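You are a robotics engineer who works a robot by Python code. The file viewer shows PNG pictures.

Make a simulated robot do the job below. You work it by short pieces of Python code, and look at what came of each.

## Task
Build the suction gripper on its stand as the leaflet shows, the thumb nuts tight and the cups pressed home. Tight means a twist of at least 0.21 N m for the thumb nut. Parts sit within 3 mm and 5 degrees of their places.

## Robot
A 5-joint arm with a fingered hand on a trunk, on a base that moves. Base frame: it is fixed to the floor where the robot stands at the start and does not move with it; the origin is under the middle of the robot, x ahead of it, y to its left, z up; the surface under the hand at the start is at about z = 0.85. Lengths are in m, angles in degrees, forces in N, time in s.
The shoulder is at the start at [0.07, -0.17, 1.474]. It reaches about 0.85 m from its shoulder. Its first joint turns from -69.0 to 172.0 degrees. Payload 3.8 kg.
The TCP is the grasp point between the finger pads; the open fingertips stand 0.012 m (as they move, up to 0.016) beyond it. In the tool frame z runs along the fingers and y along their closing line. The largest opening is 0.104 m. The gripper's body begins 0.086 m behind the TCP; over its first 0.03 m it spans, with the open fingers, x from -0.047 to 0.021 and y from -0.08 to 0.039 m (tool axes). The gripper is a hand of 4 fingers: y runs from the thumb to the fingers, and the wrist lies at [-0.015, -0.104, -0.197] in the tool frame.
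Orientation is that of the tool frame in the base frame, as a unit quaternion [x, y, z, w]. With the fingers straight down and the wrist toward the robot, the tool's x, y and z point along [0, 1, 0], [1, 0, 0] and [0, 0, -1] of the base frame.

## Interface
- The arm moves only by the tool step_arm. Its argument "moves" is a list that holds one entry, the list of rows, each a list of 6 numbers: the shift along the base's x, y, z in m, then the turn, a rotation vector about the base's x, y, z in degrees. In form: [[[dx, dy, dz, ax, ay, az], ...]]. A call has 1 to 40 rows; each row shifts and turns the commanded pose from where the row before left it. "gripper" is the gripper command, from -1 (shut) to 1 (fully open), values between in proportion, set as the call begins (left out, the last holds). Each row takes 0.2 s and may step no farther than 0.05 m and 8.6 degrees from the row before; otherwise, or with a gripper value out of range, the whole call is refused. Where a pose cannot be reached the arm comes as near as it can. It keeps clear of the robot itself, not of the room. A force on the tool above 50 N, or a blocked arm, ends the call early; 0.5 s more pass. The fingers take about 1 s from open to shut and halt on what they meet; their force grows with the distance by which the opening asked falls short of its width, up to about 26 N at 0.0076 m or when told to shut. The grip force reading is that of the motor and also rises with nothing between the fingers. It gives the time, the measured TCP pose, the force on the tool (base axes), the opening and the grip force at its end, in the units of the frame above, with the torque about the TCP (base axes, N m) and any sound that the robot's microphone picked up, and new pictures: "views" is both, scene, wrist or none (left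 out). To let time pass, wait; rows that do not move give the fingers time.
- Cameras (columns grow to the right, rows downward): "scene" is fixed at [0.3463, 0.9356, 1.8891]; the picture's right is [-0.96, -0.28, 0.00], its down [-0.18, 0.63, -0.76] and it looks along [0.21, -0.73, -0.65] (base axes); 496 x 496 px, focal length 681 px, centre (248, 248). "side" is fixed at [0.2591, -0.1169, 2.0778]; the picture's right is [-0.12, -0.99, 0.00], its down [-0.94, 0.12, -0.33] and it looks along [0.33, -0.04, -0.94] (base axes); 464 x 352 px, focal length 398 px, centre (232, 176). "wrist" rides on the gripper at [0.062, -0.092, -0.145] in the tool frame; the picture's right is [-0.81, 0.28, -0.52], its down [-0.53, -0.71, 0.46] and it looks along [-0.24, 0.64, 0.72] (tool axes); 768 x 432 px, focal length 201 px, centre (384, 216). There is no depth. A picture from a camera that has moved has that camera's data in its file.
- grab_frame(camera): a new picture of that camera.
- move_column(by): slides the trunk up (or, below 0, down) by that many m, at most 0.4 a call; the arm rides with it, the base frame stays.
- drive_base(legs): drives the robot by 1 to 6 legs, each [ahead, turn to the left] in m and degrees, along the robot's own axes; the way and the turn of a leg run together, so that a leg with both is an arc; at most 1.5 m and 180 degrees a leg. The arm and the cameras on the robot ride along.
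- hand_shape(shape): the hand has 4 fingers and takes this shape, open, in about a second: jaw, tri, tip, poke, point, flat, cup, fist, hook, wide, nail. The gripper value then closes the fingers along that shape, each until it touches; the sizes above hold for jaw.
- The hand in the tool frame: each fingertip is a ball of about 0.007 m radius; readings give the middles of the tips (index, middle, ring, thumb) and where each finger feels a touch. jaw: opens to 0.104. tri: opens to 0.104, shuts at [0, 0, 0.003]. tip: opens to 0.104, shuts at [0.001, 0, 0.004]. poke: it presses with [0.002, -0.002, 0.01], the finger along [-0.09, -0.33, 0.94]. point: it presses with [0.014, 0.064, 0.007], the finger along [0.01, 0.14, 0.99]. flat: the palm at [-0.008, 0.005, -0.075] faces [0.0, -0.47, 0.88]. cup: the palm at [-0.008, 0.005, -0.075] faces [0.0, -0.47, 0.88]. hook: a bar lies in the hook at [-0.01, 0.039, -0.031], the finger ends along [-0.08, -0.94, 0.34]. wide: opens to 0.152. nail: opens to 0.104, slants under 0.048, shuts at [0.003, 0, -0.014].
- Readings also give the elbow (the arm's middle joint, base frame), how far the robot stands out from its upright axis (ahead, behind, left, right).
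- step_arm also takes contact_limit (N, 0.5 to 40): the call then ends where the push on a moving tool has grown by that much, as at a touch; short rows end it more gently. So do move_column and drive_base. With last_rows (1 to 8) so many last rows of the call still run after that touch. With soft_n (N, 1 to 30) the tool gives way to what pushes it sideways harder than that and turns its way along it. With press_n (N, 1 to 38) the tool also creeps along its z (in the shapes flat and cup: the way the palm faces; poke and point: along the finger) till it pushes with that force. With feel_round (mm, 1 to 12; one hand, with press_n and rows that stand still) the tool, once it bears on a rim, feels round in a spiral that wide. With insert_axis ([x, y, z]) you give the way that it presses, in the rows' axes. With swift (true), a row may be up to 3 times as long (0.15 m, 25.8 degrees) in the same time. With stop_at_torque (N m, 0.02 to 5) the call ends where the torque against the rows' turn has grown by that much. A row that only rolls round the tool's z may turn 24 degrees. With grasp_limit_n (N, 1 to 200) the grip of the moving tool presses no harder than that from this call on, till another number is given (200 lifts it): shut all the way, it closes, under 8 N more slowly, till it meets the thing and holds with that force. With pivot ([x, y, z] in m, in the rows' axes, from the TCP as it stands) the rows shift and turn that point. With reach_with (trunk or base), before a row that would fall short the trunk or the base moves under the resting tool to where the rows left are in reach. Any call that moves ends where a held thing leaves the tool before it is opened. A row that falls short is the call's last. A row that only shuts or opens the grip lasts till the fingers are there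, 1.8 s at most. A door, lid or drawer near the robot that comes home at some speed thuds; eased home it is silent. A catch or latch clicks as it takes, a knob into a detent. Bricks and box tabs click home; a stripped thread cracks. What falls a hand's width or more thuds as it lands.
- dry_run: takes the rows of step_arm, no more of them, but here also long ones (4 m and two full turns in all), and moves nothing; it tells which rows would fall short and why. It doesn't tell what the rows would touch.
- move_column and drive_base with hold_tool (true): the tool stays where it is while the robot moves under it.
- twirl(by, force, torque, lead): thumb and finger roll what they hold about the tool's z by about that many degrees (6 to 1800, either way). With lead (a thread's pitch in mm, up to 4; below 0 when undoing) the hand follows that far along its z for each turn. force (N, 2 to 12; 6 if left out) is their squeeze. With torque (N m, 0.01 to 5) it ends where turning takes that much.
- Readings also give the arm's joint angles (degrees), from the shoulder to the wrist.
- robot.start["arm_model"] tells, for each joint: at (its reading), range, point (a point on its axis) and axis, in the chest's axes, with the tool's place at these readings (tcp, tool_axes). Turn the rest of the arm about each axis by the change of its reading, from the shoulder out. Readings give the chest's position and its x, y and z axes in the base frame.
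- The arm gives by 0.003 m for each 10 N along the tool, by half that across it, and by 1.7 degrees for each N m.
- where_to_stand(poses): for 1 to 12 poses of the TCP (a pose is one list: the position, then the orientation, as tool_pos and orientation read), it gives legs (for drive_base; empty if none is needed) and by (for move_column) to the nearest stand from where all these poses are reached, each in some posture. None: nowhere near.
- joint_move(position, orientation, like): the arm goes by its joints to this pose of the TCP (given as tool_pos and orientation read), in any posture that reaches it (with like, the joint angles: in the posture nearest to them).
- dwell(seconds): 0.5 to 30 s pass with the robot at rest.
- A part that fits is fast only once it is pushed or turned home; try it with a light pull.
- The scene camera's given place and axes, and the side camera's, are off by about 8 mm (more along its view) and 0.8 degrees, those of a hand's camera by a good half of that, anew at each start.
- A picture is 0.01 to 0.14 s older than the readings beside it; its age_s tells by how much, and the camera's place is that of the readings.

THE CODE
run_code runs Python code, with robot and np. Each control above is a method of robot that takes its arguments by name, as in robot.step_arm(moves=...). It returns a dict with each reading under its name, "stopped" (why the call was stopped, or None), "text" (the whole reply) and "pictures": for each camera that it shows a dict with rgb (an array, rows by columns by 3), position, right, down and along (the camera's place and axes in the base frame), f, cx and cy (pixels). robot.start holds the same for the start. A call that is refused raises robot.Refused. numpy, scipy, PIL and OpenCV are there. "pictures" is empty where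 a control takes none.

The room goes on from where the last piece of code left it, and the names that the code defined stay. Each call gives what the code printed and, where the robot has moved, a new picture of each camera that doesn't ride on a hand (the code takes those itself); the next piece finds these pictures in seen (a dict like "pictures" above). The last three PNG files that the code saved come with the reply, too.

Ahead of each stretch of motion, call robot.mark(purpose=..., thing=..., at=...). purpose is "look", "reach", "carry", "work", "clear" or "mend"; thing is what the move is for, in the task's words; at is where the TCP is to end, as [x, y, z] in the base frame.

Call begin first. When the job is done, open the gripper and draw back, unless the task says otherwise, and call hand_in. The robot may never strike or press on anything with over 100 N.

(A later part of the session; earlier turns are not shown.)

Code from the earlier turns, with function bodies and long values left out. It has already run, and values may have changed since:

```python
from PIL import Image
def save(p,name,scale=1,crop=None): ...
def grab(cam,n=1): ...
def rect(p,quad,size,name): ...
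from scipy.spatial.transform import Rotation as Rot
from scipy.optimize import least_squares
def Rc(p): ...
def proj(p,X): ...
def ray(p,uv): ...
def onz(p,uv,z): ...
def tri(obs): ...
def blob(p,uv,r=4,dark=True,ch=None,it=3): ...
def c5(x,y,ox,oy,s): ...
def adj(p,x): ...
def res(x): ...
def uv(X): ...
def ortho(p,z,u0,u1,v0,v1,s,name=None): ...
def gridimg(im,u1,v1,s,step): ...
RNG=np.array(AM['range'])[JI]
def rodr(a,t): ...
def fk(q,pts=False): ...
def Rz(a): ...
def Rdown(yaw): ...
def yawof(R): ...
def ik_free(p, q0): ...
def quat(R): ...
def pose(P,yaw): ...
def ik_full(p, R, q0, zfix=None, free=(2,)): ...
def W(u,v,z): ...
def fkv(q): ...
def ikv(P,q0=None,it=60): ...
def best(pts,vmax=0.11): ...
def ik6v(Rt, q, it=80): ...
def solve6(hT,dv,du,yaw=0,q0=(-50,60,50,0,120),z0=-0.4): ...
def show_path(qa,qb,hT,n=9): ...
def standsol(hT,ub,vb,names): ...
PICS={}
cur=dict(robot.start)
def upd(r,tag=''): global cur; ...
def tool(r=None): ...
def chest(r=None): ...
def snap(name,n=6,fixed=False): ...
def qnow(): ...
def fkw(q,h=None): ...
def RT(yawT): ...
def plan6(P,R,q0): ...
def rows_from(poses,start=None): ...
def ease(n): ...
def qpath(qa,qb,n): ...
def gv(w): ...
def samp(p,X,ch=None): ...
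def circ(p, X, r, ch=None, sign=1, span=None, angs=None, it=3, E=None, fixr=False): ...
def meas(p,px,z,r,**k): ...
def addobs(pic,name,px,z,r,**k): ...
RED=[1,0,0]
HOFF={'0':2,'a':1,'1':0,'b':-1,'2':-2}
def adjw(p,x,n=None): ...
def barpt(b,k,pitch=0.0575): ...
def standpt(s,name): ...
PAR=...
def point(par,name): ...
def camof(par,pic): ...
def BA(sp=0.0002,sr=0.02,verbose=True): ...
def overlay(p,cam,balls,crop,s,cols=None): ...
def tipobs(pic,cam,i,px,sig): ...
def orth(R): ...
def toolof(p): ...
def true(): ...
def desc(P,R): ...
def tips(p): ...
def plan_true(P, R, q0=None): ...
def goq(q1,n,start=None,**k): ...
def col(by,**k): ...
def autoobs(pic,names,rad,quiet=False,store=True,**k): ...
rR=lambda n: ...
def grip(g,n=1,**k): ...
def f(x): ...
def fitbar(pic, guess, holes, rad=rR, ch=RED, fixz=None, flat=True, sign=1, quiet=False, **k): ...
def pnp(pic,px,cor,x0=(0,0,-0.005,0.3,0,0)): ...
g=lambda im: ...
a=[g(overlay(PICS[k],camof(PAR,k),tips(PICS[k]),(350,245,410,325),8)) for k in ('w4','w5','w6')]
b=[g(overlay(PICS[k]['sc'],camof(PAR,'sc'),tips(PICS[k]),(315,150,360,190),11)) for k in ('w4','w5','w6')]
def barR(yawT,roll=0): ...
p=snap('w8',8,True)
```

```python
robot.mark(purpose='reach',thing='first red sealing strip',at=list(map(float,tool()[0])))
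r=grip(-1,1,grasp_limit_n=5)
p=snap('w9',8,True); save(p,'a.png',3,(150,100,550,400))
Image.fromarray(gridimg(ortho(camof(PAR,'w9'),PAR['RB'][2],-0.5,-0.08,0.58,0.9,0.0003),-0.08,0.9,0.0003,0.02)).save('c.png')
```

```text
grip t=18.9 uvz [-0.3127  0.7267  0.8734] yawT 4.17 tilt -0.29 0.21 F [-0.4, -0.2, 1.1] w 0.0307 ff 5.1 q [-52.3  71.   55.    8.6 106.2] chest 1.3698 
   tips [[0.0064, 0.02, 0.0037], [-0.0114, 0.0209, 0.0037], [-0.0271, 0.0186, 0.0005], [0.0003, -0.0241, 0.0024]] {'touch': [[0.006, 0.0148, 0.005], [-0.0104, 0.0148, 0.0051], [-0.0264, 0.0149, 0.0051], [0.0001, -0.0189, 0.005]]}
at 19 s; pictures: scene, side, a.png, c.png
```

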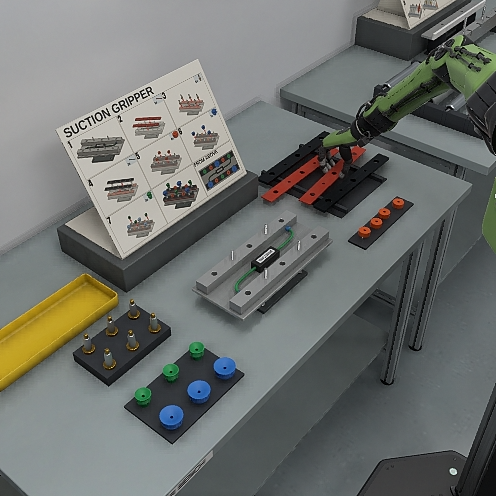

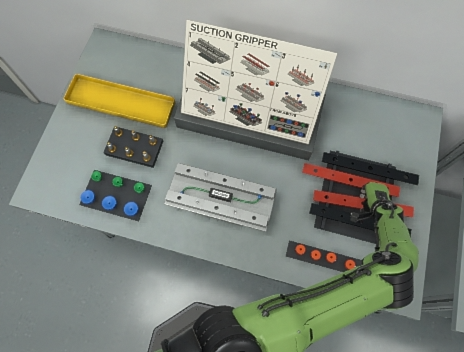

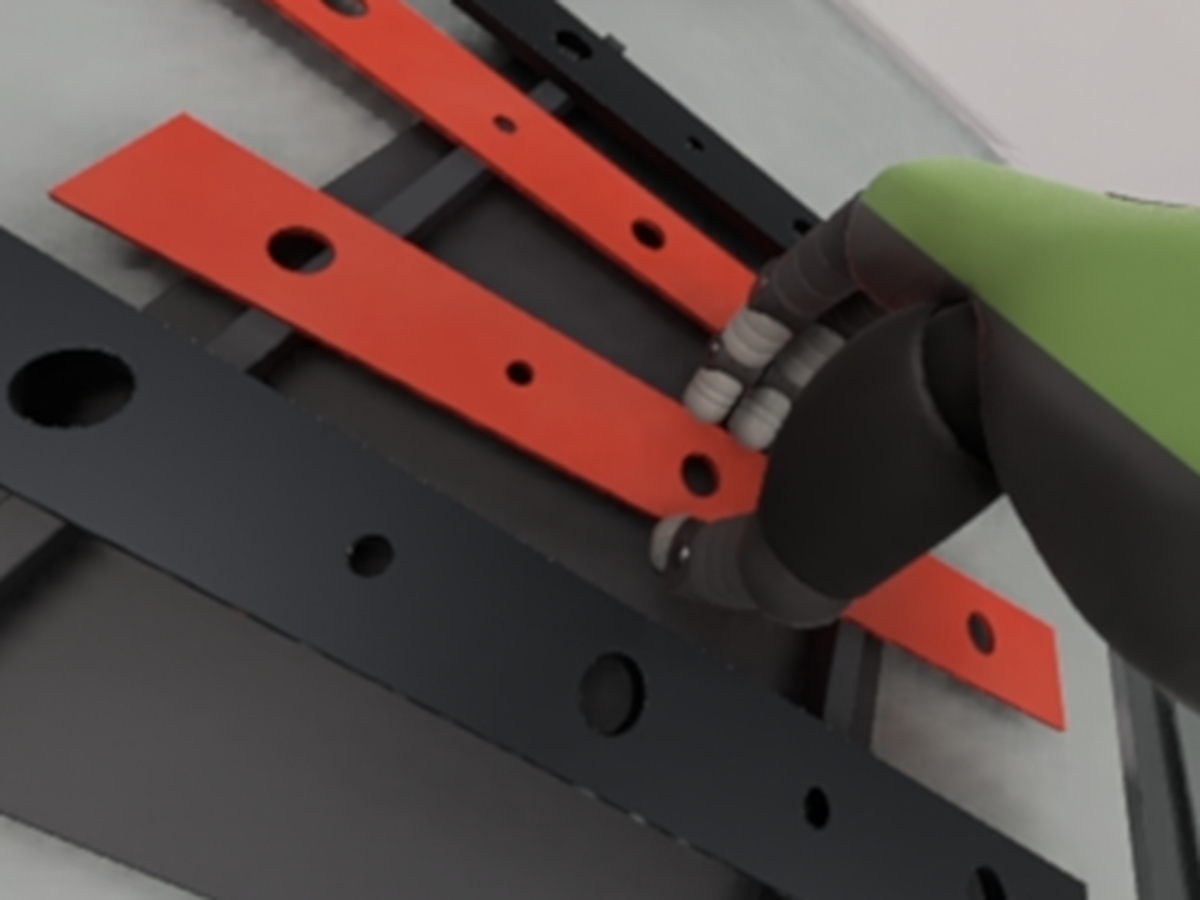

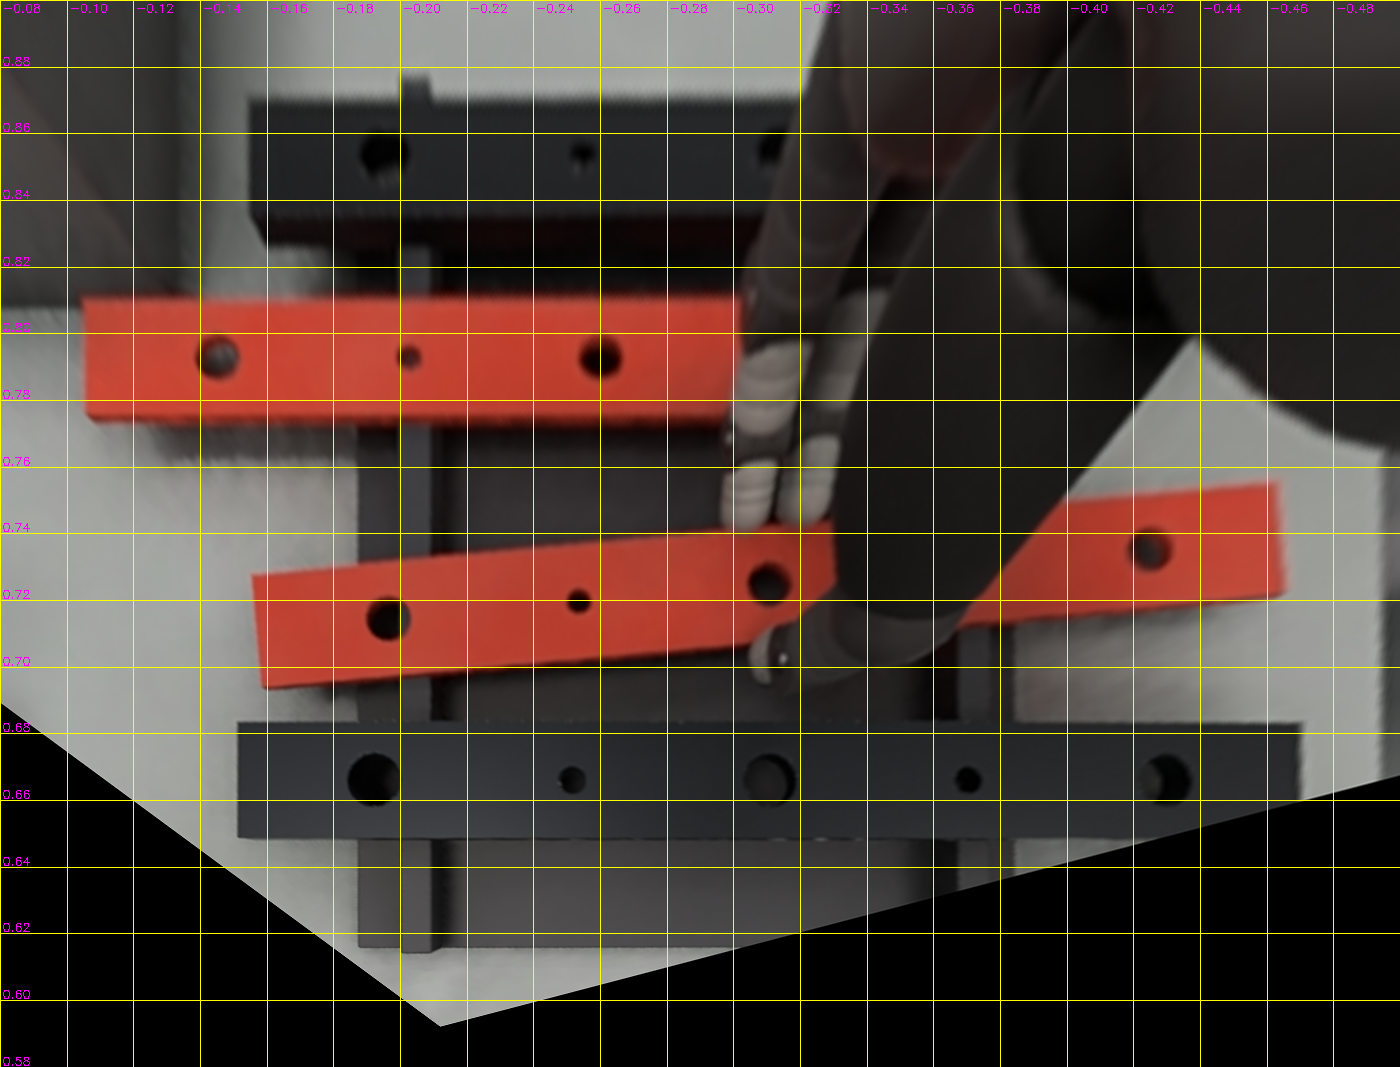

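```python
def touch(r=None):
    r=r or cur; print('   touch',r.get('touch'),{a:b for a,b in r.items() if 'sound' in a or 'heard' in a})
robot.mark(purpose='carry',thing='first red sealing strip',at=list(map(float,W(0.1207,0.572,0.94))))
col(0.010); touch()
p=snap('w10',8); save(p,'a.png',3,(150,100,550,400))
def inhand(pic,guess,holes='0a12',**k):
    Pt,Rt=toolof(PICS[pic]); P,R=fitbar(pic,(Pt+Rt@guess[0],Rt@guess[1]),holes,flat=False,**k)
    o=(Rt.T@(P-Pt),Rt.T@R); print('  in tool',o[0],np.degrees(Rot.from_matrix(o[1]).as_rotvec()).round(2),'| world',desc(P,R)); return o
H=inhand('w9',(np.array([0,-0.002,0.005]),Rot.from_rotvec([0,0,np.radians(-1)]).as_matrix()))
H=inhand('w10',H)
```

```text
col t=20.1 uvz [-0.3121  0.7275  0.8841] yawT 4.17 tilt -0.25 -0.04 F [0.0, -0.4, 0.5] w 0.0166 ff 0.0 q [-52.7  71.4  55.1   8.7 106.8] chest 1.3774 STOP:the held thing left the tool; the commanded pose is now the measured one
   touch None {}
   0 r 6.53 e 0.11   a r 3.37 e 0.04   1 r 6.25 e 0.08   2 r 6.34 e 0.07
   res [-0.    0.01 -0.04  0.04  0.07 -0.1  -0.03  0.05]
  in tool [-0.0001 -0.0005  0.0049] [ 0.    0.18 -1.08] | world uvz [-0.3108  0.7251  0.8679] yawT 5.16 tilt -0.04 0.24
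   0 r 6.26 e 0.09   a r 2.53 e 0.23   1 r 8.15 e 0.41   2 r 3.73 e 0.48
   res [ 0.9  -1.49 -0.85  0.85 -0.72  2.1   0.67 -1.45]
  in tool [0.0011 0.0005 0.009 ] [-0.05 -3.65 -1.02] | world uvz [-0.3086  0.7252  0.8737] yawT 5.07 tilt -3.83 0.06
at 20 s; pictures: scene, side, a.png
```

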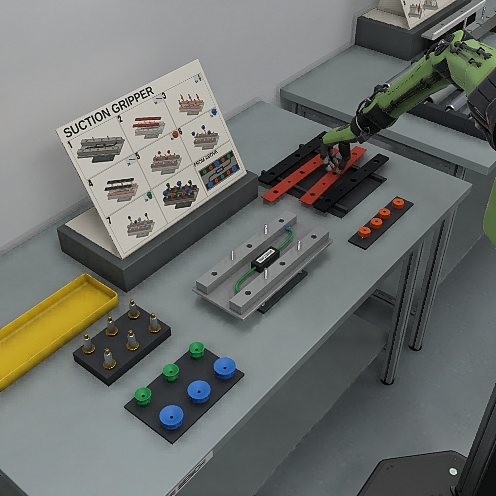

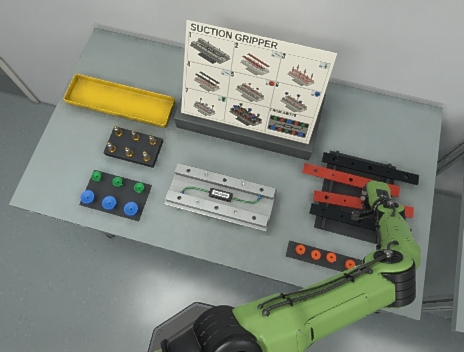

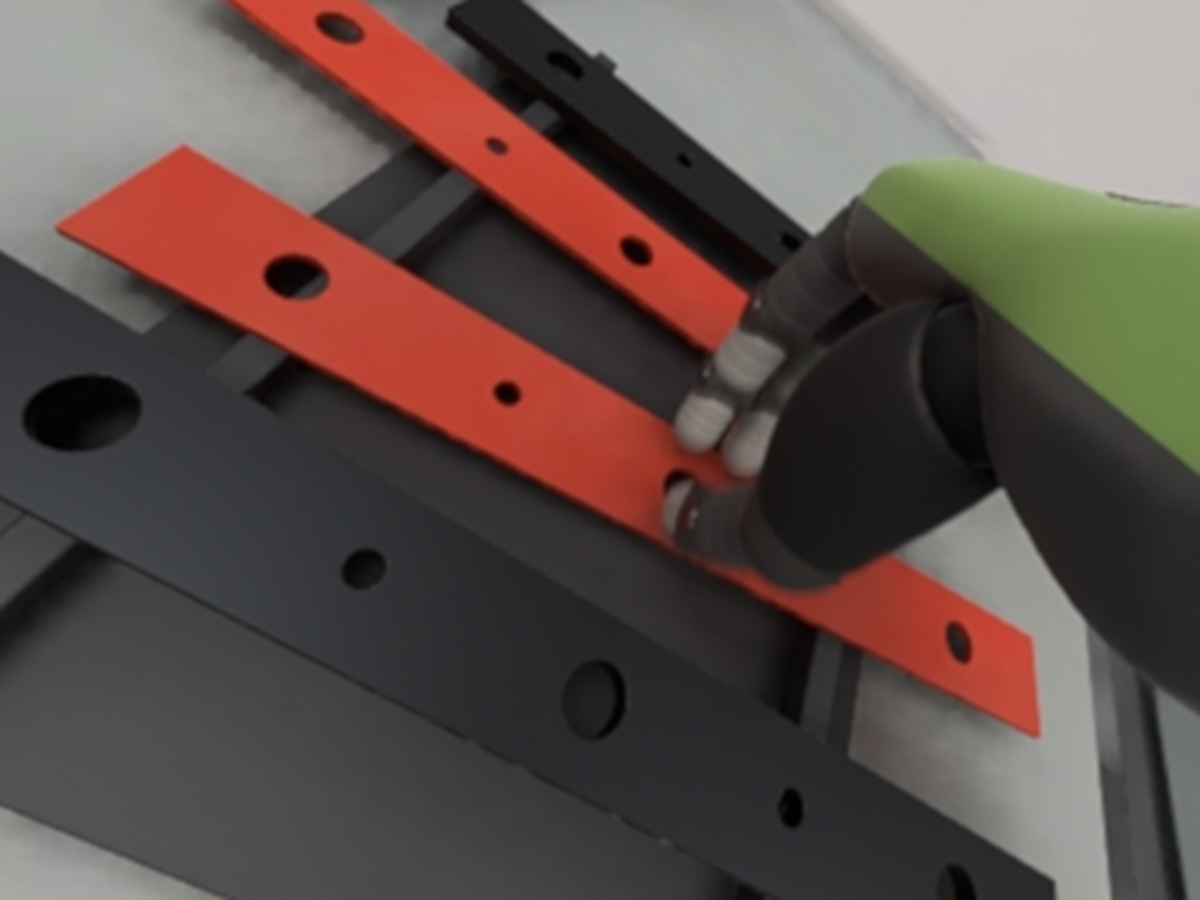

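```python
robot.mark(purpose='mend',thing='first red sealing strip, slipped from the tips',at=list(map(float,W(-0.311,0.725,0.869))))
grip(gv(0.046),1)
snap('w11',6); Pb,Rb=fitbar('w11',(W(-0.3108,0.7251,0.8679),barR(5.16)),'0a12'); print(desc(Pb,Rb))
T=true(); print(desc(*T)); col(Pb[2]+0.0014-T[0][2]); print(desc(*true()))
snap('w12',6); Pt,Rt=true(); H=inhand('w12',(Rt.T@(Pb-Pt),Rt.T@Rb))
```

```text
grip t=21.4 uvz [-0.3121  0.7276  0.884 ] yawT 4.17 tilt -0.25 -0.04 F [0.0, 1.1, 0.1] w 0.0453 ff 0.1 q [-52.7  71.4  55.1   8.7 106.8] chest 1.3774 
   tips [[0.0068, 0.0303, 0.0039], [-0.0112, 0.03, 0.0041], [-0.0282, 0.0294, 0.0], [0.0004, -0.0311, 0.0033]] {}
   0 r 6.49 e 0.08   a r 3.34 e 0.03   1 r 6.34 e 0.04   2 r 6.29 e 0.10
   res [-0.02  0.03  0.01 -0.03  0.04 -0.03 -0.03  0.03 -0.  ]
uvz [-0.3102  0.7223  0.8685] yawT 5.06 tilt -0.00 0.00
uvz [-0.3096  0.7246  0.8828] yawT 4.05 tilt -0.16 0.06
col t=22.3 uvz [-0.3118  0.726   0.8693] yawT 4.17 tilt -0.29 0.21 F [-0.2, 1.1, -0.3] w 0.0454 ff 0.1 q [-52.1  70.9  55.1   8.4 106.1] chest 1.3665 
uvz [-0.3102  0.7254  0.869 ] yawT 4.05 tilt -0.18 0.26
   0 r 6.55 e 0.08   a r 3.35 e 0.05   1 r 6.34 e 0.07   2 r 6.39 e 0.08
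   res [-0.05  0.06  0.06 -0.01  0.02 -0.12 -0.03  0.07]
  in tool [-0.001  -0.0016  0.0014] [ 0.26  0.19 -0.99] | world uvz [-0.3113  0.7239  0.8676] yawT 5.04 tilt 0.02 -0.00
at 22 s; pictures: scene, side
```

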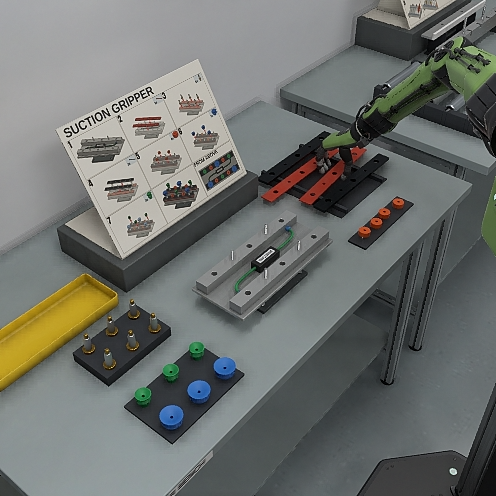

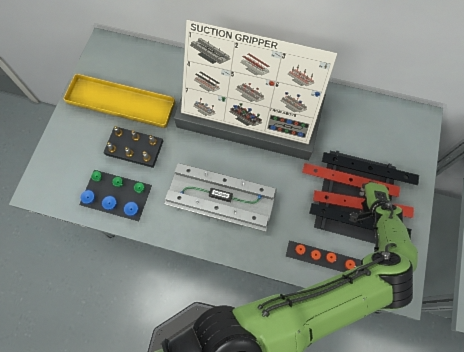

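```python
robot.mark(purpose='reach',thing='first red sealing strip',at=list(map(float,tool()[0])))
r=grip(-1,1,grasp_limit_n=5)
p=snap('w13',6); save(p,'a.png',3,(150,100,550,400)); H=inhand('w13',H)
```

```text
grip t=23.5 uvz [-0.3118  0.726   0.869 ] yawT 4.26 tilt -0.29 0.21 F [-0.7, 0.2, 0.4] w 0.0281 ff 4.4 q [-52.1  70.9  55.1   8.4 106.1] chest 1.3665 
   tips [[0.006, 0.0199, 0.005], [-0.0107, 0.0217, 0.0041], [-0.0282, 0.0211, -0.0003], [0.0002, -0.025, 0.0036]] {'touch': [[0.0058, 0.0152, 0.0042], [-0.0109, 0.0155, 0.0032], [-0.0285, 0.0152, 0.0004], [-0.0002, -0.0196, 0.0025]]}
   0 r 6.53 e 0.05   a r 3.39 e 0.03   1 r 6.28 e 0.14   2 r 6.42 e 0.09
   res [-0.02  0.03 -0.04  0.05  0.11 -0.17 -0.05  0.08]
  in tool [-0.001  -0.0006  0.0012] [0.26 0.21 0.65] | world uvz [-0.3113  0.725   0.8674] yawT 3.42 tilt 0.05 -0.03
at 24 s; pictures: scene, side, a.png
```

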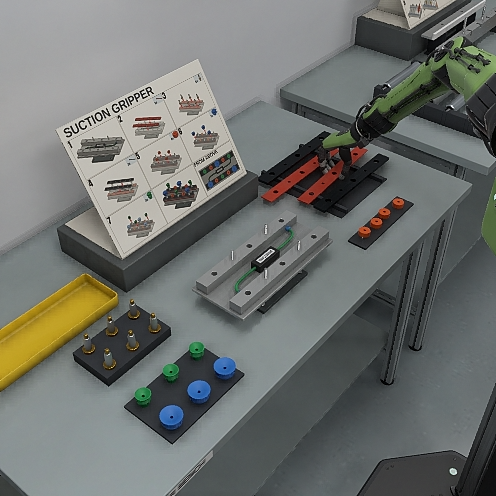

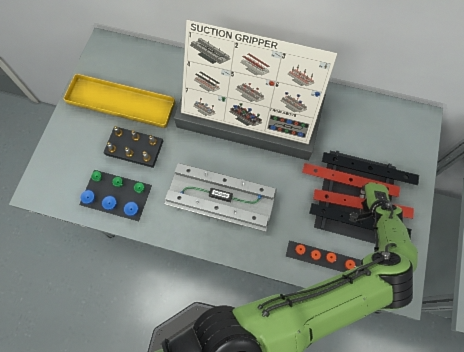

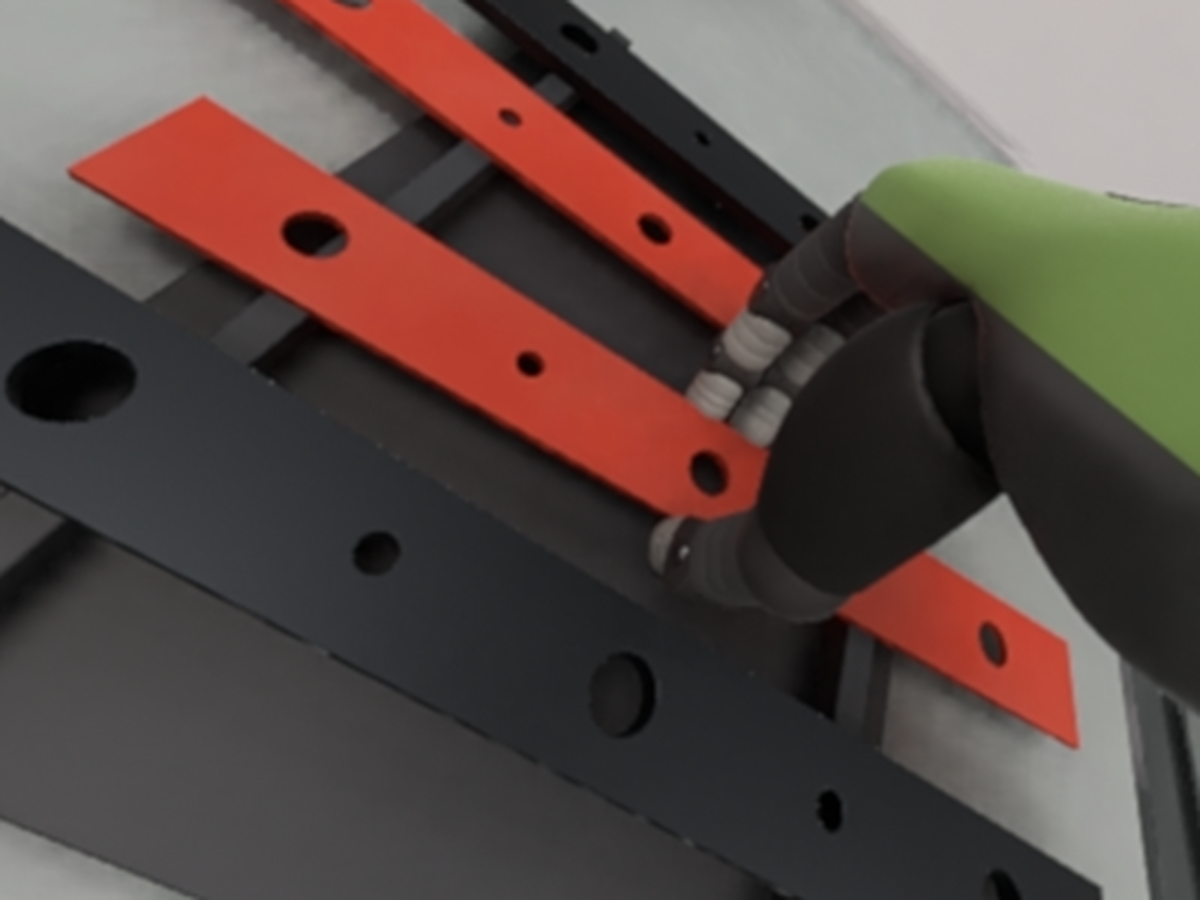

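```python
robot.mark(purpose='carry',thing='first red sealing strip',at=list(map(float,W(0.1207,0.572,0.94))))
col(0.012); touch(); print(cur['fingertips'])
p=snap('w14',6); save(p,'a.png',3,(150,100,550,400)); H=inhand('w14',H)
```

```text
col t=24.4 uvz [-0.3113  0.7261  0.8824] yawT 4.17 tilt -0.23 0.12 F [0.6, -0.9, -0.8] w 0.0279 ff 4.7 q [-52.4  71.1  55.1   8.5 106.4] chest 1.3779 
   touch [[0.0059, 0.0157, 0.0044], [-0.0108, 0.015, 0.0041], [-0.0274, 0.0148, 0.0027], [-0.0009, -0.0189, 0.0031]] {}
[[0.0063, 0.0197, 0.0038], [-0.0099, 0.0198, 0.0041], [-0.0272, 0.0202, 0.0003], [0.0002, -0.025, 0.0036]]
   0 r 6.76 e 0.10   a r 3.43 e 0.05   1 r 6.09 e 0.20   2 r 8.52 e 0.76
   res [ 0.11  0.13 -0.45 -0.29  0.48  0.15 -0.14  0.  ]
  in tool [-0.0008 -0.0017 -0.0004] [0.25 2.18 1.16] | world uvz [-0.312   0.7237  0.8821] yawT 3.01 tilt 1.95 -0.10
at 24 s; pictures: scene, side, a.png
```

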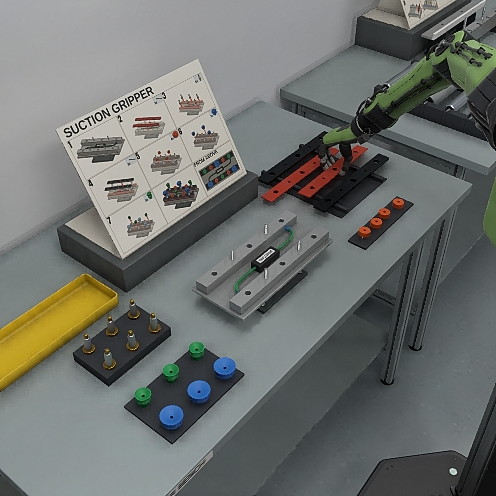

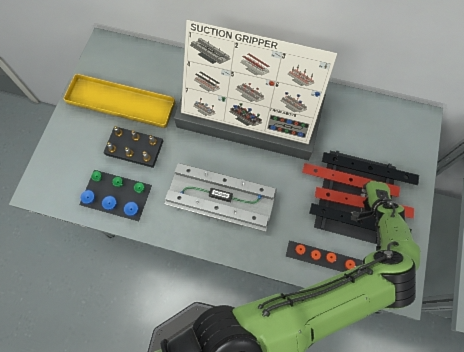

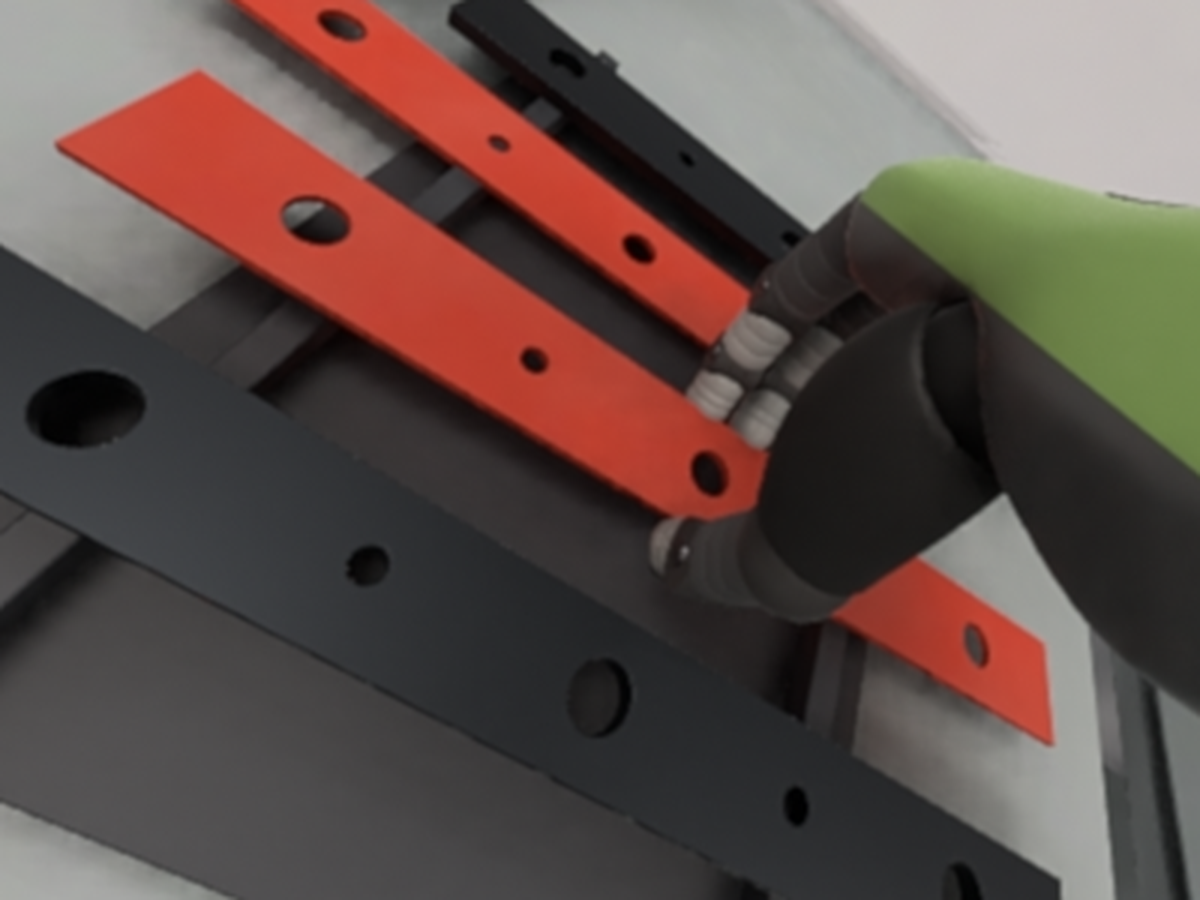

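```python
from scipy import ndimage as ndi
RG=[1,-1,0]
def redholes(p):
    im=p['f32']; m=(im[...,0]-im[...,1])>55
    lab,n=ndi.label(ndi.binary_fill_holes(m)&~m)
    return np.array([np.array(c[::-1])+0.5 for c in ndi.center_of_mass(lab>0,lab,range(1,n+1))])
def coarse(pic,P,R,holes,cands):
    c=camof(PAR,pic); pts=np.array([[HOFF[h]*0.0575,0,0] for h in holes])
    pr=proj(c,P+pts@R.T); ob=np.array([cands[np.argmin(np.linalg.norm(cands-q,axis=1))] for q in pr])
    mk=lambda x:(P+R@x[:3],R@Rot.from_rotvec([0,x[3],x[4]]).as_matrix())
    s=least_squares(lambda x:(proj(c,mk(x)[0]+pts@mk(x)[1].T)-ob).ravel(),np.zeros(5),loss='soft_l1')
    return mk(s.x)
def redhand(pic,H,holes='0a12'):
    Pt,Rt=toolof(PICS[pic]); P,R=coarse(pic,Pt+Rt@H[0],Rt@H[1],holes,redholes(PICS[pic]))
    return inhand(pic,(Rt.T@(P-Pt),Rt.T@R),holes,ch=RG,quiet=False)
H=redhand('w14',H)
r=upd(robot.dwell(seconds=1.0)); touch()
p=snap('w15',6); H=redhand('w15',H)
```

```text
0 r 6.27 e 0.11   a r 3.05 e 0.06   1 r 5.80 e 0.25   2 r 5.79 e 0.17
   res [ 0.05 -0.02 -0.13  0.    0.08  0.05 -0.01 -0.03]
  in tool [-0.001  -0.0009  0.0015] [0.22 3.51 0.36] | world uvz [-0.3122  0.7245  0.8802] yawT 3.81 tilt 3.28 -0.07
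 t=25.4 uvz [-0.3116  0.7265  0.8829] yawT 4.17 tilt -0.23 0.12 F [-1.2, 0.2, -0.8] w 0.0279 ff 4.9 q [-52.4  71.1  55.    8.6 106.4] chest 1.3779 
   touch [[0.0064, 0.015, 0.0048], [-0.0107, 0.0146, 0.0049], [-0.0266, 0.0154, 0.0031], [0.0, -0.0187, 0.0033]] {}
   0 r 6.25 e 0.12   a r 3.06 e 0.06   1 r 5.82 e 0.24   2 r 5.83 e 0.18
   res [ 0.05 -0.02 -0.11  0.    0.07  0.05 -0.01 -0.03]
  in tool [-0.001  -0.0009  0.0015] [0.22 3.5  0.35] | world uvz [-0.3125  0.7248  0.8808] yawT 3.83 tilt 3.24 -0.02
at 25 s; pictures: scene, side
```

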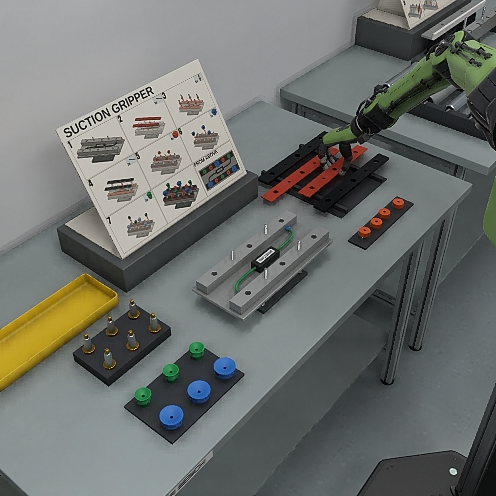

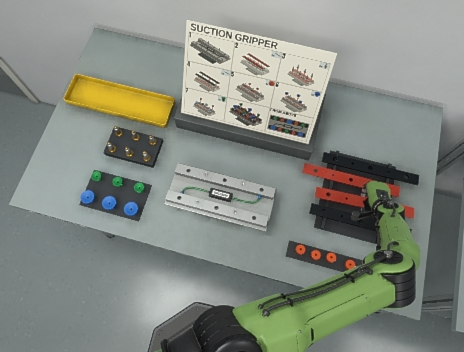

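```python
def tool_for(Pb,Rb,H): 
    R=Rb@H[1].T; return Pb-R@H[0],R
def tiltR(yawT,t): return RT(yawT)@Rot.from_rotvec([0,np.radians(t),0]).as_matrix()
st=PAR['stand']
for rail in 'NF':
    for t in (0,1.5,3.5):
        Pg,Rg=tool_for(standpt(st,rail+'1')+[0,0,0.003],tiltR(st[3],t),H)
        q1,h,e=plan_true(Pg,Rg,[0,28,110,-85,55]); print(rail,t,desc(Pg,Rg),q1.round(1),round(h,3),round(e,2))
def simswing(qa,qb,h,H,n=11):
    for s in np.linspace(0,1,n):
        P,R=fkw(qa+(qb-qa)*s,h); Pb=P+R@H[0]; Rb=R@H[1]
        print('  %.1f'%s,desc(P,R),'L',uv(Pb+Rb[:,0]*0.155),'R',uv(Pb-Rb[:,0]*0.155))
Pg,Rg=tool_for(standpt(st,'F1')+[0,0,0.003],tiltR(st[3],0),H); q1,h,e=plan_true(Pg,Rg,[0,28,110,-85,55])
simswing(qnow(),q1,1.48,H)
```

```text
N 0 uvz [0.1217 0.5731 0.9355] yawT 0.53 tilt -3.50 0.21 [  -1.2   31.2  135.5 -112.6   53.1] 1.274 0.0
N 1.5 uvz [0.1217 0.5731 0.9355] yawT 0.53 tilt -2.00 0.21 [  -4.6   31.3  133.8 -107.1   55.6] 1.294 0.0
N 3.5 uvz [0.1216 0.5731 0.9355] yawT 0.52 tilt -0.00 0.23 [  -8.2   31.3  131.6 -100.5   58.5] 1.317 0.0
F 0 uvz [0.122  0.6631 0.9355] yawT 0.53 tilt -3.50 0.21 [ -0.7  31.1 106.5 -84.1  52.8] 1.383 0.0
F 1.5 uvz [0.122  0.6631 0.9355] yawT 0.53 tilt -2.00 0.21 [ -1.9  30.6 104.2 -79.8  54.1] 1.401 0.0
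F 3.5 uvz [0.1219 0.6631 0.9355] yawT 0.52 tilt -0.00 0.23 [ -3.2  29.9 101.  -74.2  55.5] 1.422 0.0
  0.0 uvz [-0.3127  0.7266  0.9849] yawT 4.19 tilt -0.29 0.10 L [-0.1594  0.7154  0.9921] R [-0.4682  0.7362  0.9747]
  0.1 uvz [-0.2835  0.7255  0.9629] yawT 2.87 tilt -1.30 2.93 L [-0.1299  0.7177  0.9674] R [-0.4393  0.7319  0.9555]
  0.2 uvz [-0.2481  0.7242  0.9454] yawT 1.51 tilt -2.20 5.04 L [-0.0943  0.72    0.9474] R [-0.4042  0.7269  0.9403]
  0.3 uvz [-0.2075  0.7224  0.9332] yawT 0.20 tilt -2.97 6.43 L [-0.0536  0.7219  0.9332] R [-0.3636  0.7214  0.9302]
  0.4 uvz [-0.1627  0.7197  0.9272] yawT -0.97 tilt -3.59 7.11 L [-0.0088  0.7226  0.9255] R [-0.3187  0.7154  0.9258]
  0.5 uvz [-0.1148  0.7159  0.9279] yawT -1.90 tilt -4.05 7.15 L [0.0389 0.7215 0.925 ] R [-0.2708  0.7089  0.9278]
  0.6 uvz [-0.0653  0.7105  0.9356] yawT -2.48 tilt -4.34 6.58 L [0.0883 0.7177 0.9319] R [-0.2212  0.7018  0.9364]
  0.7 uvz [-0.0156  0.703   0.9504] yawT -2.61 tilt -4.46 5.49 L [0.138  0.7105 0.9464] R [-0.1715  0.6939  0.9515]
  0.8 uvz [0.0328 0.693  0.9719] yawT -2.21 tilt -4.38 3.97 L [0.1865 0.6993 0.9682] R [-0.1231  0.6851  0.9728]
  0.9 uvz [0.0787 0.6801 0.9996] yawT -1.17 tilt -4.08 2.13 L [0.2325 0.6835 0.9967] R [-0.0774  0.6751  0.9997]
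  1.0 uvz [0.1206 0.6641 1.0325] yawT 0.55 tilt -3.54 0.10 L [0.2745 0.6627 1.031 ] R [-0.0355  0.6637  1.0312]
at 25 s; pictures: none, as the robot has not moved
```

```python
def fkwv(Q,h):
    c,A=chest(); A=orth(A); c=c.copy(); c[2]=h
    t,R,_,_=fkv(Q); return c+t@A.T,A@R
def optpath(qa,qb,h,n,zmin=None,wo=0.3,wxy=15,bump=0.0,wz=150):
    s=np.linspace(0,1,n+1); (Pa,Pb),(Ra,Rb)=fkwv(np.array([qa,qb]),h)
    Pref=Pa+(Pb-Pa)*s[:,None]; Pref[:,2]+=bump*np.sin(np.pi*s)
    rv=Rot.from_matrix(Rb@Ra.T).as_rotvec(); Rref=Rot.from_rotvec(s[:,None]*rv).as_matrix()@Ra
    def f(x):
        Q=np.vstack([qa,x.reshape(-1,5),qb]); P,R=fkwv(Q,h)
        eo=np.degrees(Rot.from_matrix(R@Rref.transpose(0,2,1)).as_rotvec())
        r=[(np.diff(Q,2,axis=0)*n*n/60).ravel(),(eo*wo).ravel(),((P-Pref)*[wxy,wxy,wz]).ravel(),(np.diff(P,2,axis=0)*n*n*4).ravel()]
        if zmin: r.append(np.clip(zmin-P[:,2],0,None)*2000)
        return np.concatenate(r)
    x0=(qa+(qb-qa)*s[1:-1,None]); lo=np.tile(RNG[:,0]+0.5,n-1);hi=np.tile(RNG[:,1]-0.5,n-1)
    so=least_squares(f,np.clip(x0.ravel(),lo+1e-3,hi-1e-3),bounds=(lo,hi))
    return np.vstack([qa,so.x.reshape(-1,5),qb])
from scipy.interpolate import CubicSpline
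def resample(Q,n): return CubicSpline(np.linspace(0,1,len(Q)),Q)(np.r_[0,ease(n)])
def showQ(Q,h,H=None):
    for q,P,R in zip(Q,*fkwv(Q,h)):
        ex=''
        if H is not None:
            Pb=P+R@H[0]; Rb=R@H[1]; ex='L %s R %s'%(uv(Pb+Rb[:,0]*0.155).round(3),uv(Pb-Rb[:,0]*0.155).round(3))
        print(q.round(0),desc(P,R),ex)
Q=optpath(qnow(),q1,1.475,12,bump=0.01); showQ(Q,1.475,H)
Qr=resample(Q,20); P,R=fkwv(Qr,chest()[0][2]); rows=rows_from(list(zip(P[1:],R[1:])),(P[0],R[0])); print(np.abs(np.array(rows)).max(0))
print(robot.dry_run(moves=[rows])['text'])
```

```text
[-52.  71.  55.   9. 106.] uvz [-0.3127  0.7266  0.9799] yawT 4.19 tilt -0.29 0.10 L [-0.159  0.715  0.987] R [-0.468  0.736  0.97 ]
[-50.  71.  61.   1. 104.] uvz [-0.2726  0.7422  0.9781] yawT 5.38 tilt -1.46 2.73 L [-0.12   0.728  0.982] R [-0.428  0.755  0.971]
[-46.  71.  67.  -8. 101.] uvz [-0.2327  0.7541  0.9796] yawT 6.08 tilt -2.51 5.38 L [-0.08   0.738  0.981] R [-0.388  0.769  0.975]
[-43.  70.  73. -16.  98.] uvz [-0.1935  0.7617  0.9835] yawT 6.28 tilt -3.33 7.91 L [-0.04   0.745  0.983] R [-0.349  0.777  0.981]
[-39.  69.  79. -24.  95.] uvz [-0.1551  0.7646  0.9889] yawT 5.96 tilt -3.83 10.16 L [-0.002  0.749  0.987] R [-0.311  0.779  0.988]
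[-35.  66.  85. -32.  91.] uvz [-0.118   0.7631  0.995 ] yawT 5.17 tilt -4.02 11.94 L [0.035 0.75  0.992] R [-0.274  0.775  0.995]
[-30.  62.  90. -40.  86.] uvz [-0.0819  0.7574  1.0011] yawT 4.00 tilt -3.93 13.04 L [0.072 0.747 0.998] R [-0.238  0.766  1.001]
[-25.  58.  94. -48.  81.] uvz [-0.047   0.7482  1.0067] yawT 2.61 tilt -3.67 13.30 L [0.107 0.742 1.005] R [-0.203  0.754  1.006]
[-20.  53.  98. -55.  76.] uvz [-0.0128  0.736   1.0115] yawT 1.24 tilt -3.37 12.58 L [0.141 0.733 1.01 ] R [-0.169  0.738  1.01 ]
[-15.  48. 101. -63.  70.] uvz [0.0208 0.7213 1.0156] yawT 0.13 tilt -3.15 10.86 L [0.175 0.721 1.015] R [-0.135  0.72   1.013]
[-10.  42. 104. -70.  65.] uvz [0.0542 0.7042 1.0192] yawT -0.48 tilt -3.11 8.13 L [0.208 0.706 1.019] R [-0.102  0.701  1.017]
[ -5.  37. 105. -77.  59.] uvz [0.0874 0.6852 1.0229] yawT -0.39 tilt -3.26 4.51 L [0.241 0.686 1.022] R [-0.069  0.682  1.021]
[ -1.  31. 106. -84.  53.] uvz [0.1206 0.6641 1.0275] yawT 0.55 tilt -3.54 0.10 L [0.274 0.663 1.026] R [-0.036  0.664  1.026]
[0.0147 0.0268 0.0046 1.0038 1.8789 0.9909]
every row is in reach
fingertips at the last pose, as now bent (base frame): [[0.68, -0.149, 0.925], [0.674, -0.164, 0.926], [0.668, -0.179, 0.931], [0.636, -0.137, 0.926]]
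at 25 s; pictures: scene, side
```

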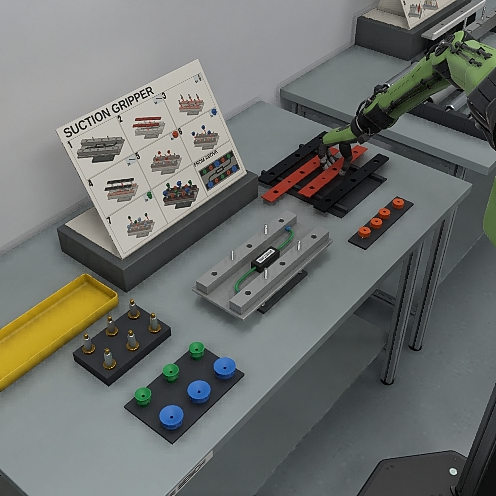

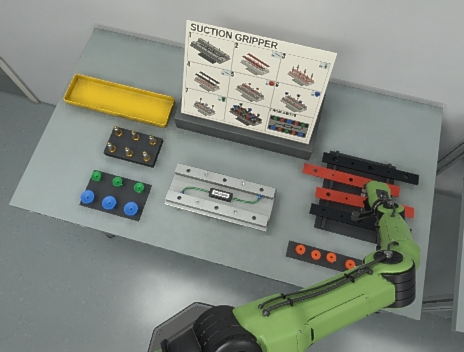

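```python
def runQ(Q,n,check=True,**k):
    Qr=resample(Q,n); P,R=fkwv(Qr,chest()[0][2]); rows=rows_from(list(zip(P[1:],R[1:])),(P[0],R[0]))
    if check:
        t=robot.dry_run(moves=[rows])['text']
        if not t.startswith('every row'): print('DRY:',t); raise RuntimeError('not in reach')
    return upd(robot.step_arm(moves=[rows],**k),'arm')
robot.mark(purpose='carry',thing='first red sealing strip',at=list(map(float,Pg)))
col(1.475-chest()[0][2]); touch()
if not cur['stopped']:
    snap('w16',4); H=redhand('w16',H)
    Pg,Rg=tool_for(standpt(st,'F1')+[0,0,0.003],tiltR(st[3],0),H); q1,h,e=plan_true(Pg,Rg,[0,28,110,-85,55]); print(q1,h,e)
    Q=optpath(qnow(),q1,chest()[0][2],12,bump=0.012)
    runQ(Q,22); touch(); print(desc(*true()))
    p=snap('w17',8,True); save(p,'a.png',2); H=redhand('w17',H)
```

```text
col t=27.1 uvz [-0.3131  0.7252  0.9778] yawT 4.17 tilt -0.16 0.03 F [0.0, 0.0, -0.1] w 0.0279 ff 5.4 q [-52.6  71.3  55.    8.7 106.7] chest 1.4740 
   touch [[0.0052, 0.0152, 0.0042], [-0.0117, 0.0149, 0.0038], [-0.0275, 0.0151, 0.0031], [0.0009, -0.0189, 0.0027]] {}
   0 r 5.78 e 0.71   a r 3.47 e 0.22   1 r 2.32 e 0.18   2 r 2.41 e 0.33
   res [-0.24  0.75 -0.2  -0.51  0.61 -0.48 -0.18  0.24]
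  in tool [0.0538 0.0028 0.0017] [  1.   -32.5   23.85] | world uvz [-0.2562  0.7255  0.9754] yawT -18.87 tilt -31.72 5.70
[-38.2598  75.5613  98.0588  -3.0842 112.0771] 1.314798098500336 1.8121695247541502e-13
arm t=32.0 uvz [0.0764 0.6803 1.0692] yawT 22.71 tilt 30.89 7.30 F [-0.3, 0.1, -0.3] w 0.026 ff 5.1 q [-38.3  75.5  98.4  -3.5 112. ] chest 1.4750 
   touch [[0.0072, 0.0146, 0.0039], [-0.0108, 0.0149, 0.0038], [-0.0282, 0.0152, 0.0042], [0.0006, -0.019, 0.0036]] {}
uvz [0.0763 0.68   1.0688] yawT 22.70 tilt 30.98 7.21
   0 r 7.42 e 1.44   a r 3.49 e 0.41   1 r 3.85 e 0.54   2 r 2.29 e 0.36
   res [ 1.03 -0.88 -1.11  0.23 -0.14  1.05  0.22 -0.4 ]
  in tool [0.0561 0.0018 0.0024] [  1.16 -31.71  22.77] | world uvz [0.121  0.6596 1.0958] yawT 1.37 tilt 0.47 -0.12
at 32 s; pictures: scene, side, a.png
```

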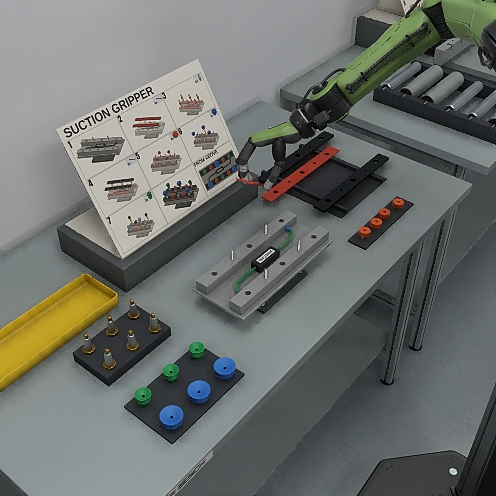

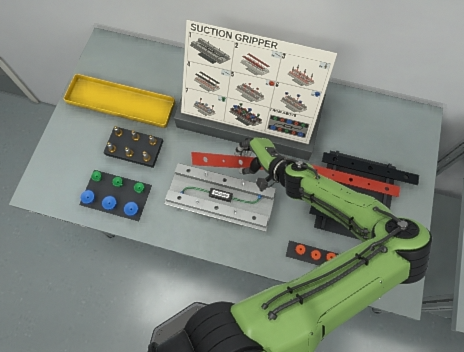

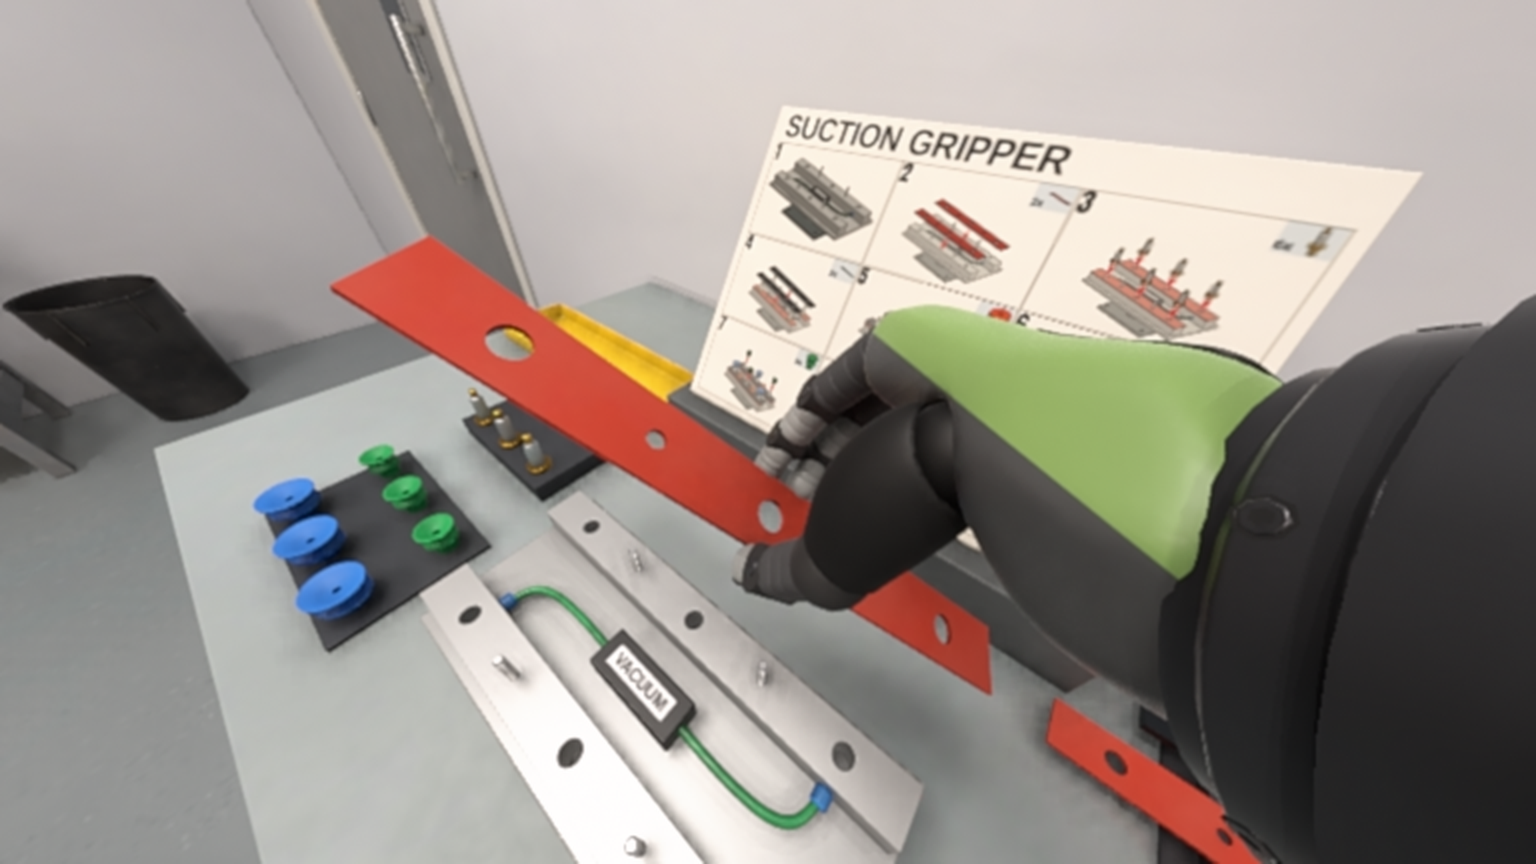

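```python
H0=(np.array([-0.001,-0.0009,0.0015]),Rot.from_rotvec(np.radians([0.22,3.5,0.35])).as_matrix())
H=redhand('w17',H0)
def sane(H,H0,mm=4,deg=4):
    assert np.linalg.norm(H[0]-H0[0])<mm/1000 and np.degrees(Rot.from_matrix(H[1]@H0[1].T).magnitude())<deg,'in-hand estimate jumped'
autoobs('w17',['F0','F1','F2','N0','N1'],0.006)
autoobs('w17',['RA0'],rR,ch=RED)
BA(sp=0.0006,sr=0.04)
st=PAR['stand']
Pg,Rg=tool_for(standpt(st,'F1')+[0,0,0.003],tiltR(st[3],0),H); q1,h,e=plan_true(Pg,Rg,[0,28,110,-85,55]); print(desc(Pg,Rg),q1,h,e)
Q=optpath(qnow(),q1,chest()[0][2],10); showQ(Q,chest()[0][2],H)
save(PICS['w17'],'a.png',6,(230,250,470,432))
```

```text
0 r 6.78 e 0.06   a r 3.57 e 0.10   1 r 6.36 e 0.29   2 r 5.98 e 0.26
   res [-0.    0.08 -0.1  -0.12  0.16  0.01 -0.06  0.04]
  in tool [-0.0006 -0.0006  0.0025] [0.21 5.2  0.17] | world uvz [0.0768 0.6794 1.0662] yawT 22.68 tilt 36.15 6.94
w17 F0 d(mm) [-0.51  1.33] r 5.68 e 0.07
w17 F1 d(mm) [-0.82  1.19] r 6.07 e 0.06
w17 F2 d(mm) [-1.11  0.98] r 6.30 e 0.08
w17 N0 d(mm) [-0.54  1.19] r 5.87 e 0.15
w17 N1 d(mm) [-0.75  1.11] r 6.21 e 0.07
w17 RA0 d(mm) [-1.15  0.83] r 6.36 e 0.15
cost 23.459978140750856 n 228
sc rms 0.08 [] 
sd rms 0.07 [] 
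w0 rms 0.05 [] [ 0.83 -0.    0.05  0.03 -0.01 -0.01]
w1 rms 0.05 [] [ 0.13 -0.51 -0.16 -0.01 -0.01 -0.02]
w17 rms 0.04 [] [-0.19  0.57 -0.28  0.    0.01  0.01]
w2 rms 0.06 [] [-0.35 -0.23  0.26 -0.01  0.01 -0.  ]
w3 rms 0.05 [] [ 0.22  0.63  0.22 -0.    0.    0.02]
stand [0.1201 0.6176 0.9315 0.1362 0.0574 0.0898] +- [0.0005 0.0008 0.0012 0.0759 0.0001 0.0002]
RA [-0.2598  0.7929  0.8685  0.0464] +- [0.0005 0.0009 0.0012 0.098 ]
RB [-0.3107  0.7267  0.8685  4.3657] +- [0.0006 0.0009 0.0012 0.0906]
cw [-0.0013 -0.0005  0.0114 -0.0025 -0.0009  0.0078  0.0001] +- [0.0006 0.0006 0.0011 0.0012 0.0014 0.001  0.0005]
csc [-0.0059 -0.0005 -0.0012 -0.0055  0.0014  0.0043] +- [0.0027 0.0027 0.0026 0.0013 0.0021 0.0014]
csd [ 0.0044 -0.0022 -0.0116  0.0001 -0.0041 -0.0009] +- [0.0041 0.0034 0.002  0.0027 0.0034 0.0015]
uvz [0.1211 0.6631 0.9369] yawT 0.32 tilt -5.20 0.20 [  0.9919  31.8469 109.6995 -89.7845  51.4584] 1.360619497374065 2.738681699103785e-13
[-38.  76.  98.  -4. 112.] uvz [0.0763 0.6803 1.0697] yawT 22.68 tilt 31.00 7.28 L [0.188 0.621 1.159] R [-0.034  0.738  0.976]
[-36.  71. 102. -13. 106.] uvz [0.0835 0.6784 1.0649] yawT 20.01 tilt 27.54 10.11 L [0.201 0.62  1.146] R [-0.033  0.736  0.979]
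[-33.  67. 106. -22. 100.] uvz [0.0893 0.6759 1.0616] yawT 17.27 tilt 24.09 12.25 L [0.213 0.621 1.135] R [-0.034  0.731  0.983]
[-31.  62. 109. -31.  94.] uvz [0.0938 0.6734 1.0594] yawT 14.47 tilt 20.67 13.70 L [0.224 0.623 1.124] R [-0.036  0.723  0.989]
[-27.  57. 112. -40.  88.] uvz [0.0972 0.6713 1.0577] yawT 11.67 tilt 17.28 14.39 L [0.234 0.628 1.114] R [-0.039  0.714  0.996]
[-24.  52. 114. -49.  82.] uvz [0.1003 0.6698 1.0563] yawT 8.98 tilt 13.89 14.26 L [0.243 0.635 1.104] R [-0.042  0.705  1.003]
[-19.  47. 115. -58.  76.] uvz [0.1035 0.6689 1.0549] yawT 6.53 tilt 10.41 13.26 L [0.25  0.643 1.094] R [-0.044  0.695  1.011]
[-15.  43. 115. -66.  70.] uvz [0.107  0.6684 1.0536] yawT 4.40 tilt 6.80 11.36 L [0.257 0.651 1.083] R [-0.044  0.686  1.019]
[-10.  39. 114. -74.  63.] uvz [0.1112 0.6677 1.0524] yawT 2.66 tilt 3.00 8.56 L [0.264 0.658 1.072] R [-0.042  0.677  1.028]
[ -4.  35. 112. -82.  57.] uvz [0.116  0.6663 1.0518] yawT 1.30 tilt -0.99 4.87 L [0.27  0.662 1.061] R [-0.039  0.67   1.038]
[  1.  32. 110. -90.  51.] uvz [0.1211 0.6634 1.0522] yawT 0.30 tilt -5.15 0.26 L [0.275 0.662 1.05 ] R [-0.035  0.663  1.05 ]
at 32 s; pictures: a.png
```

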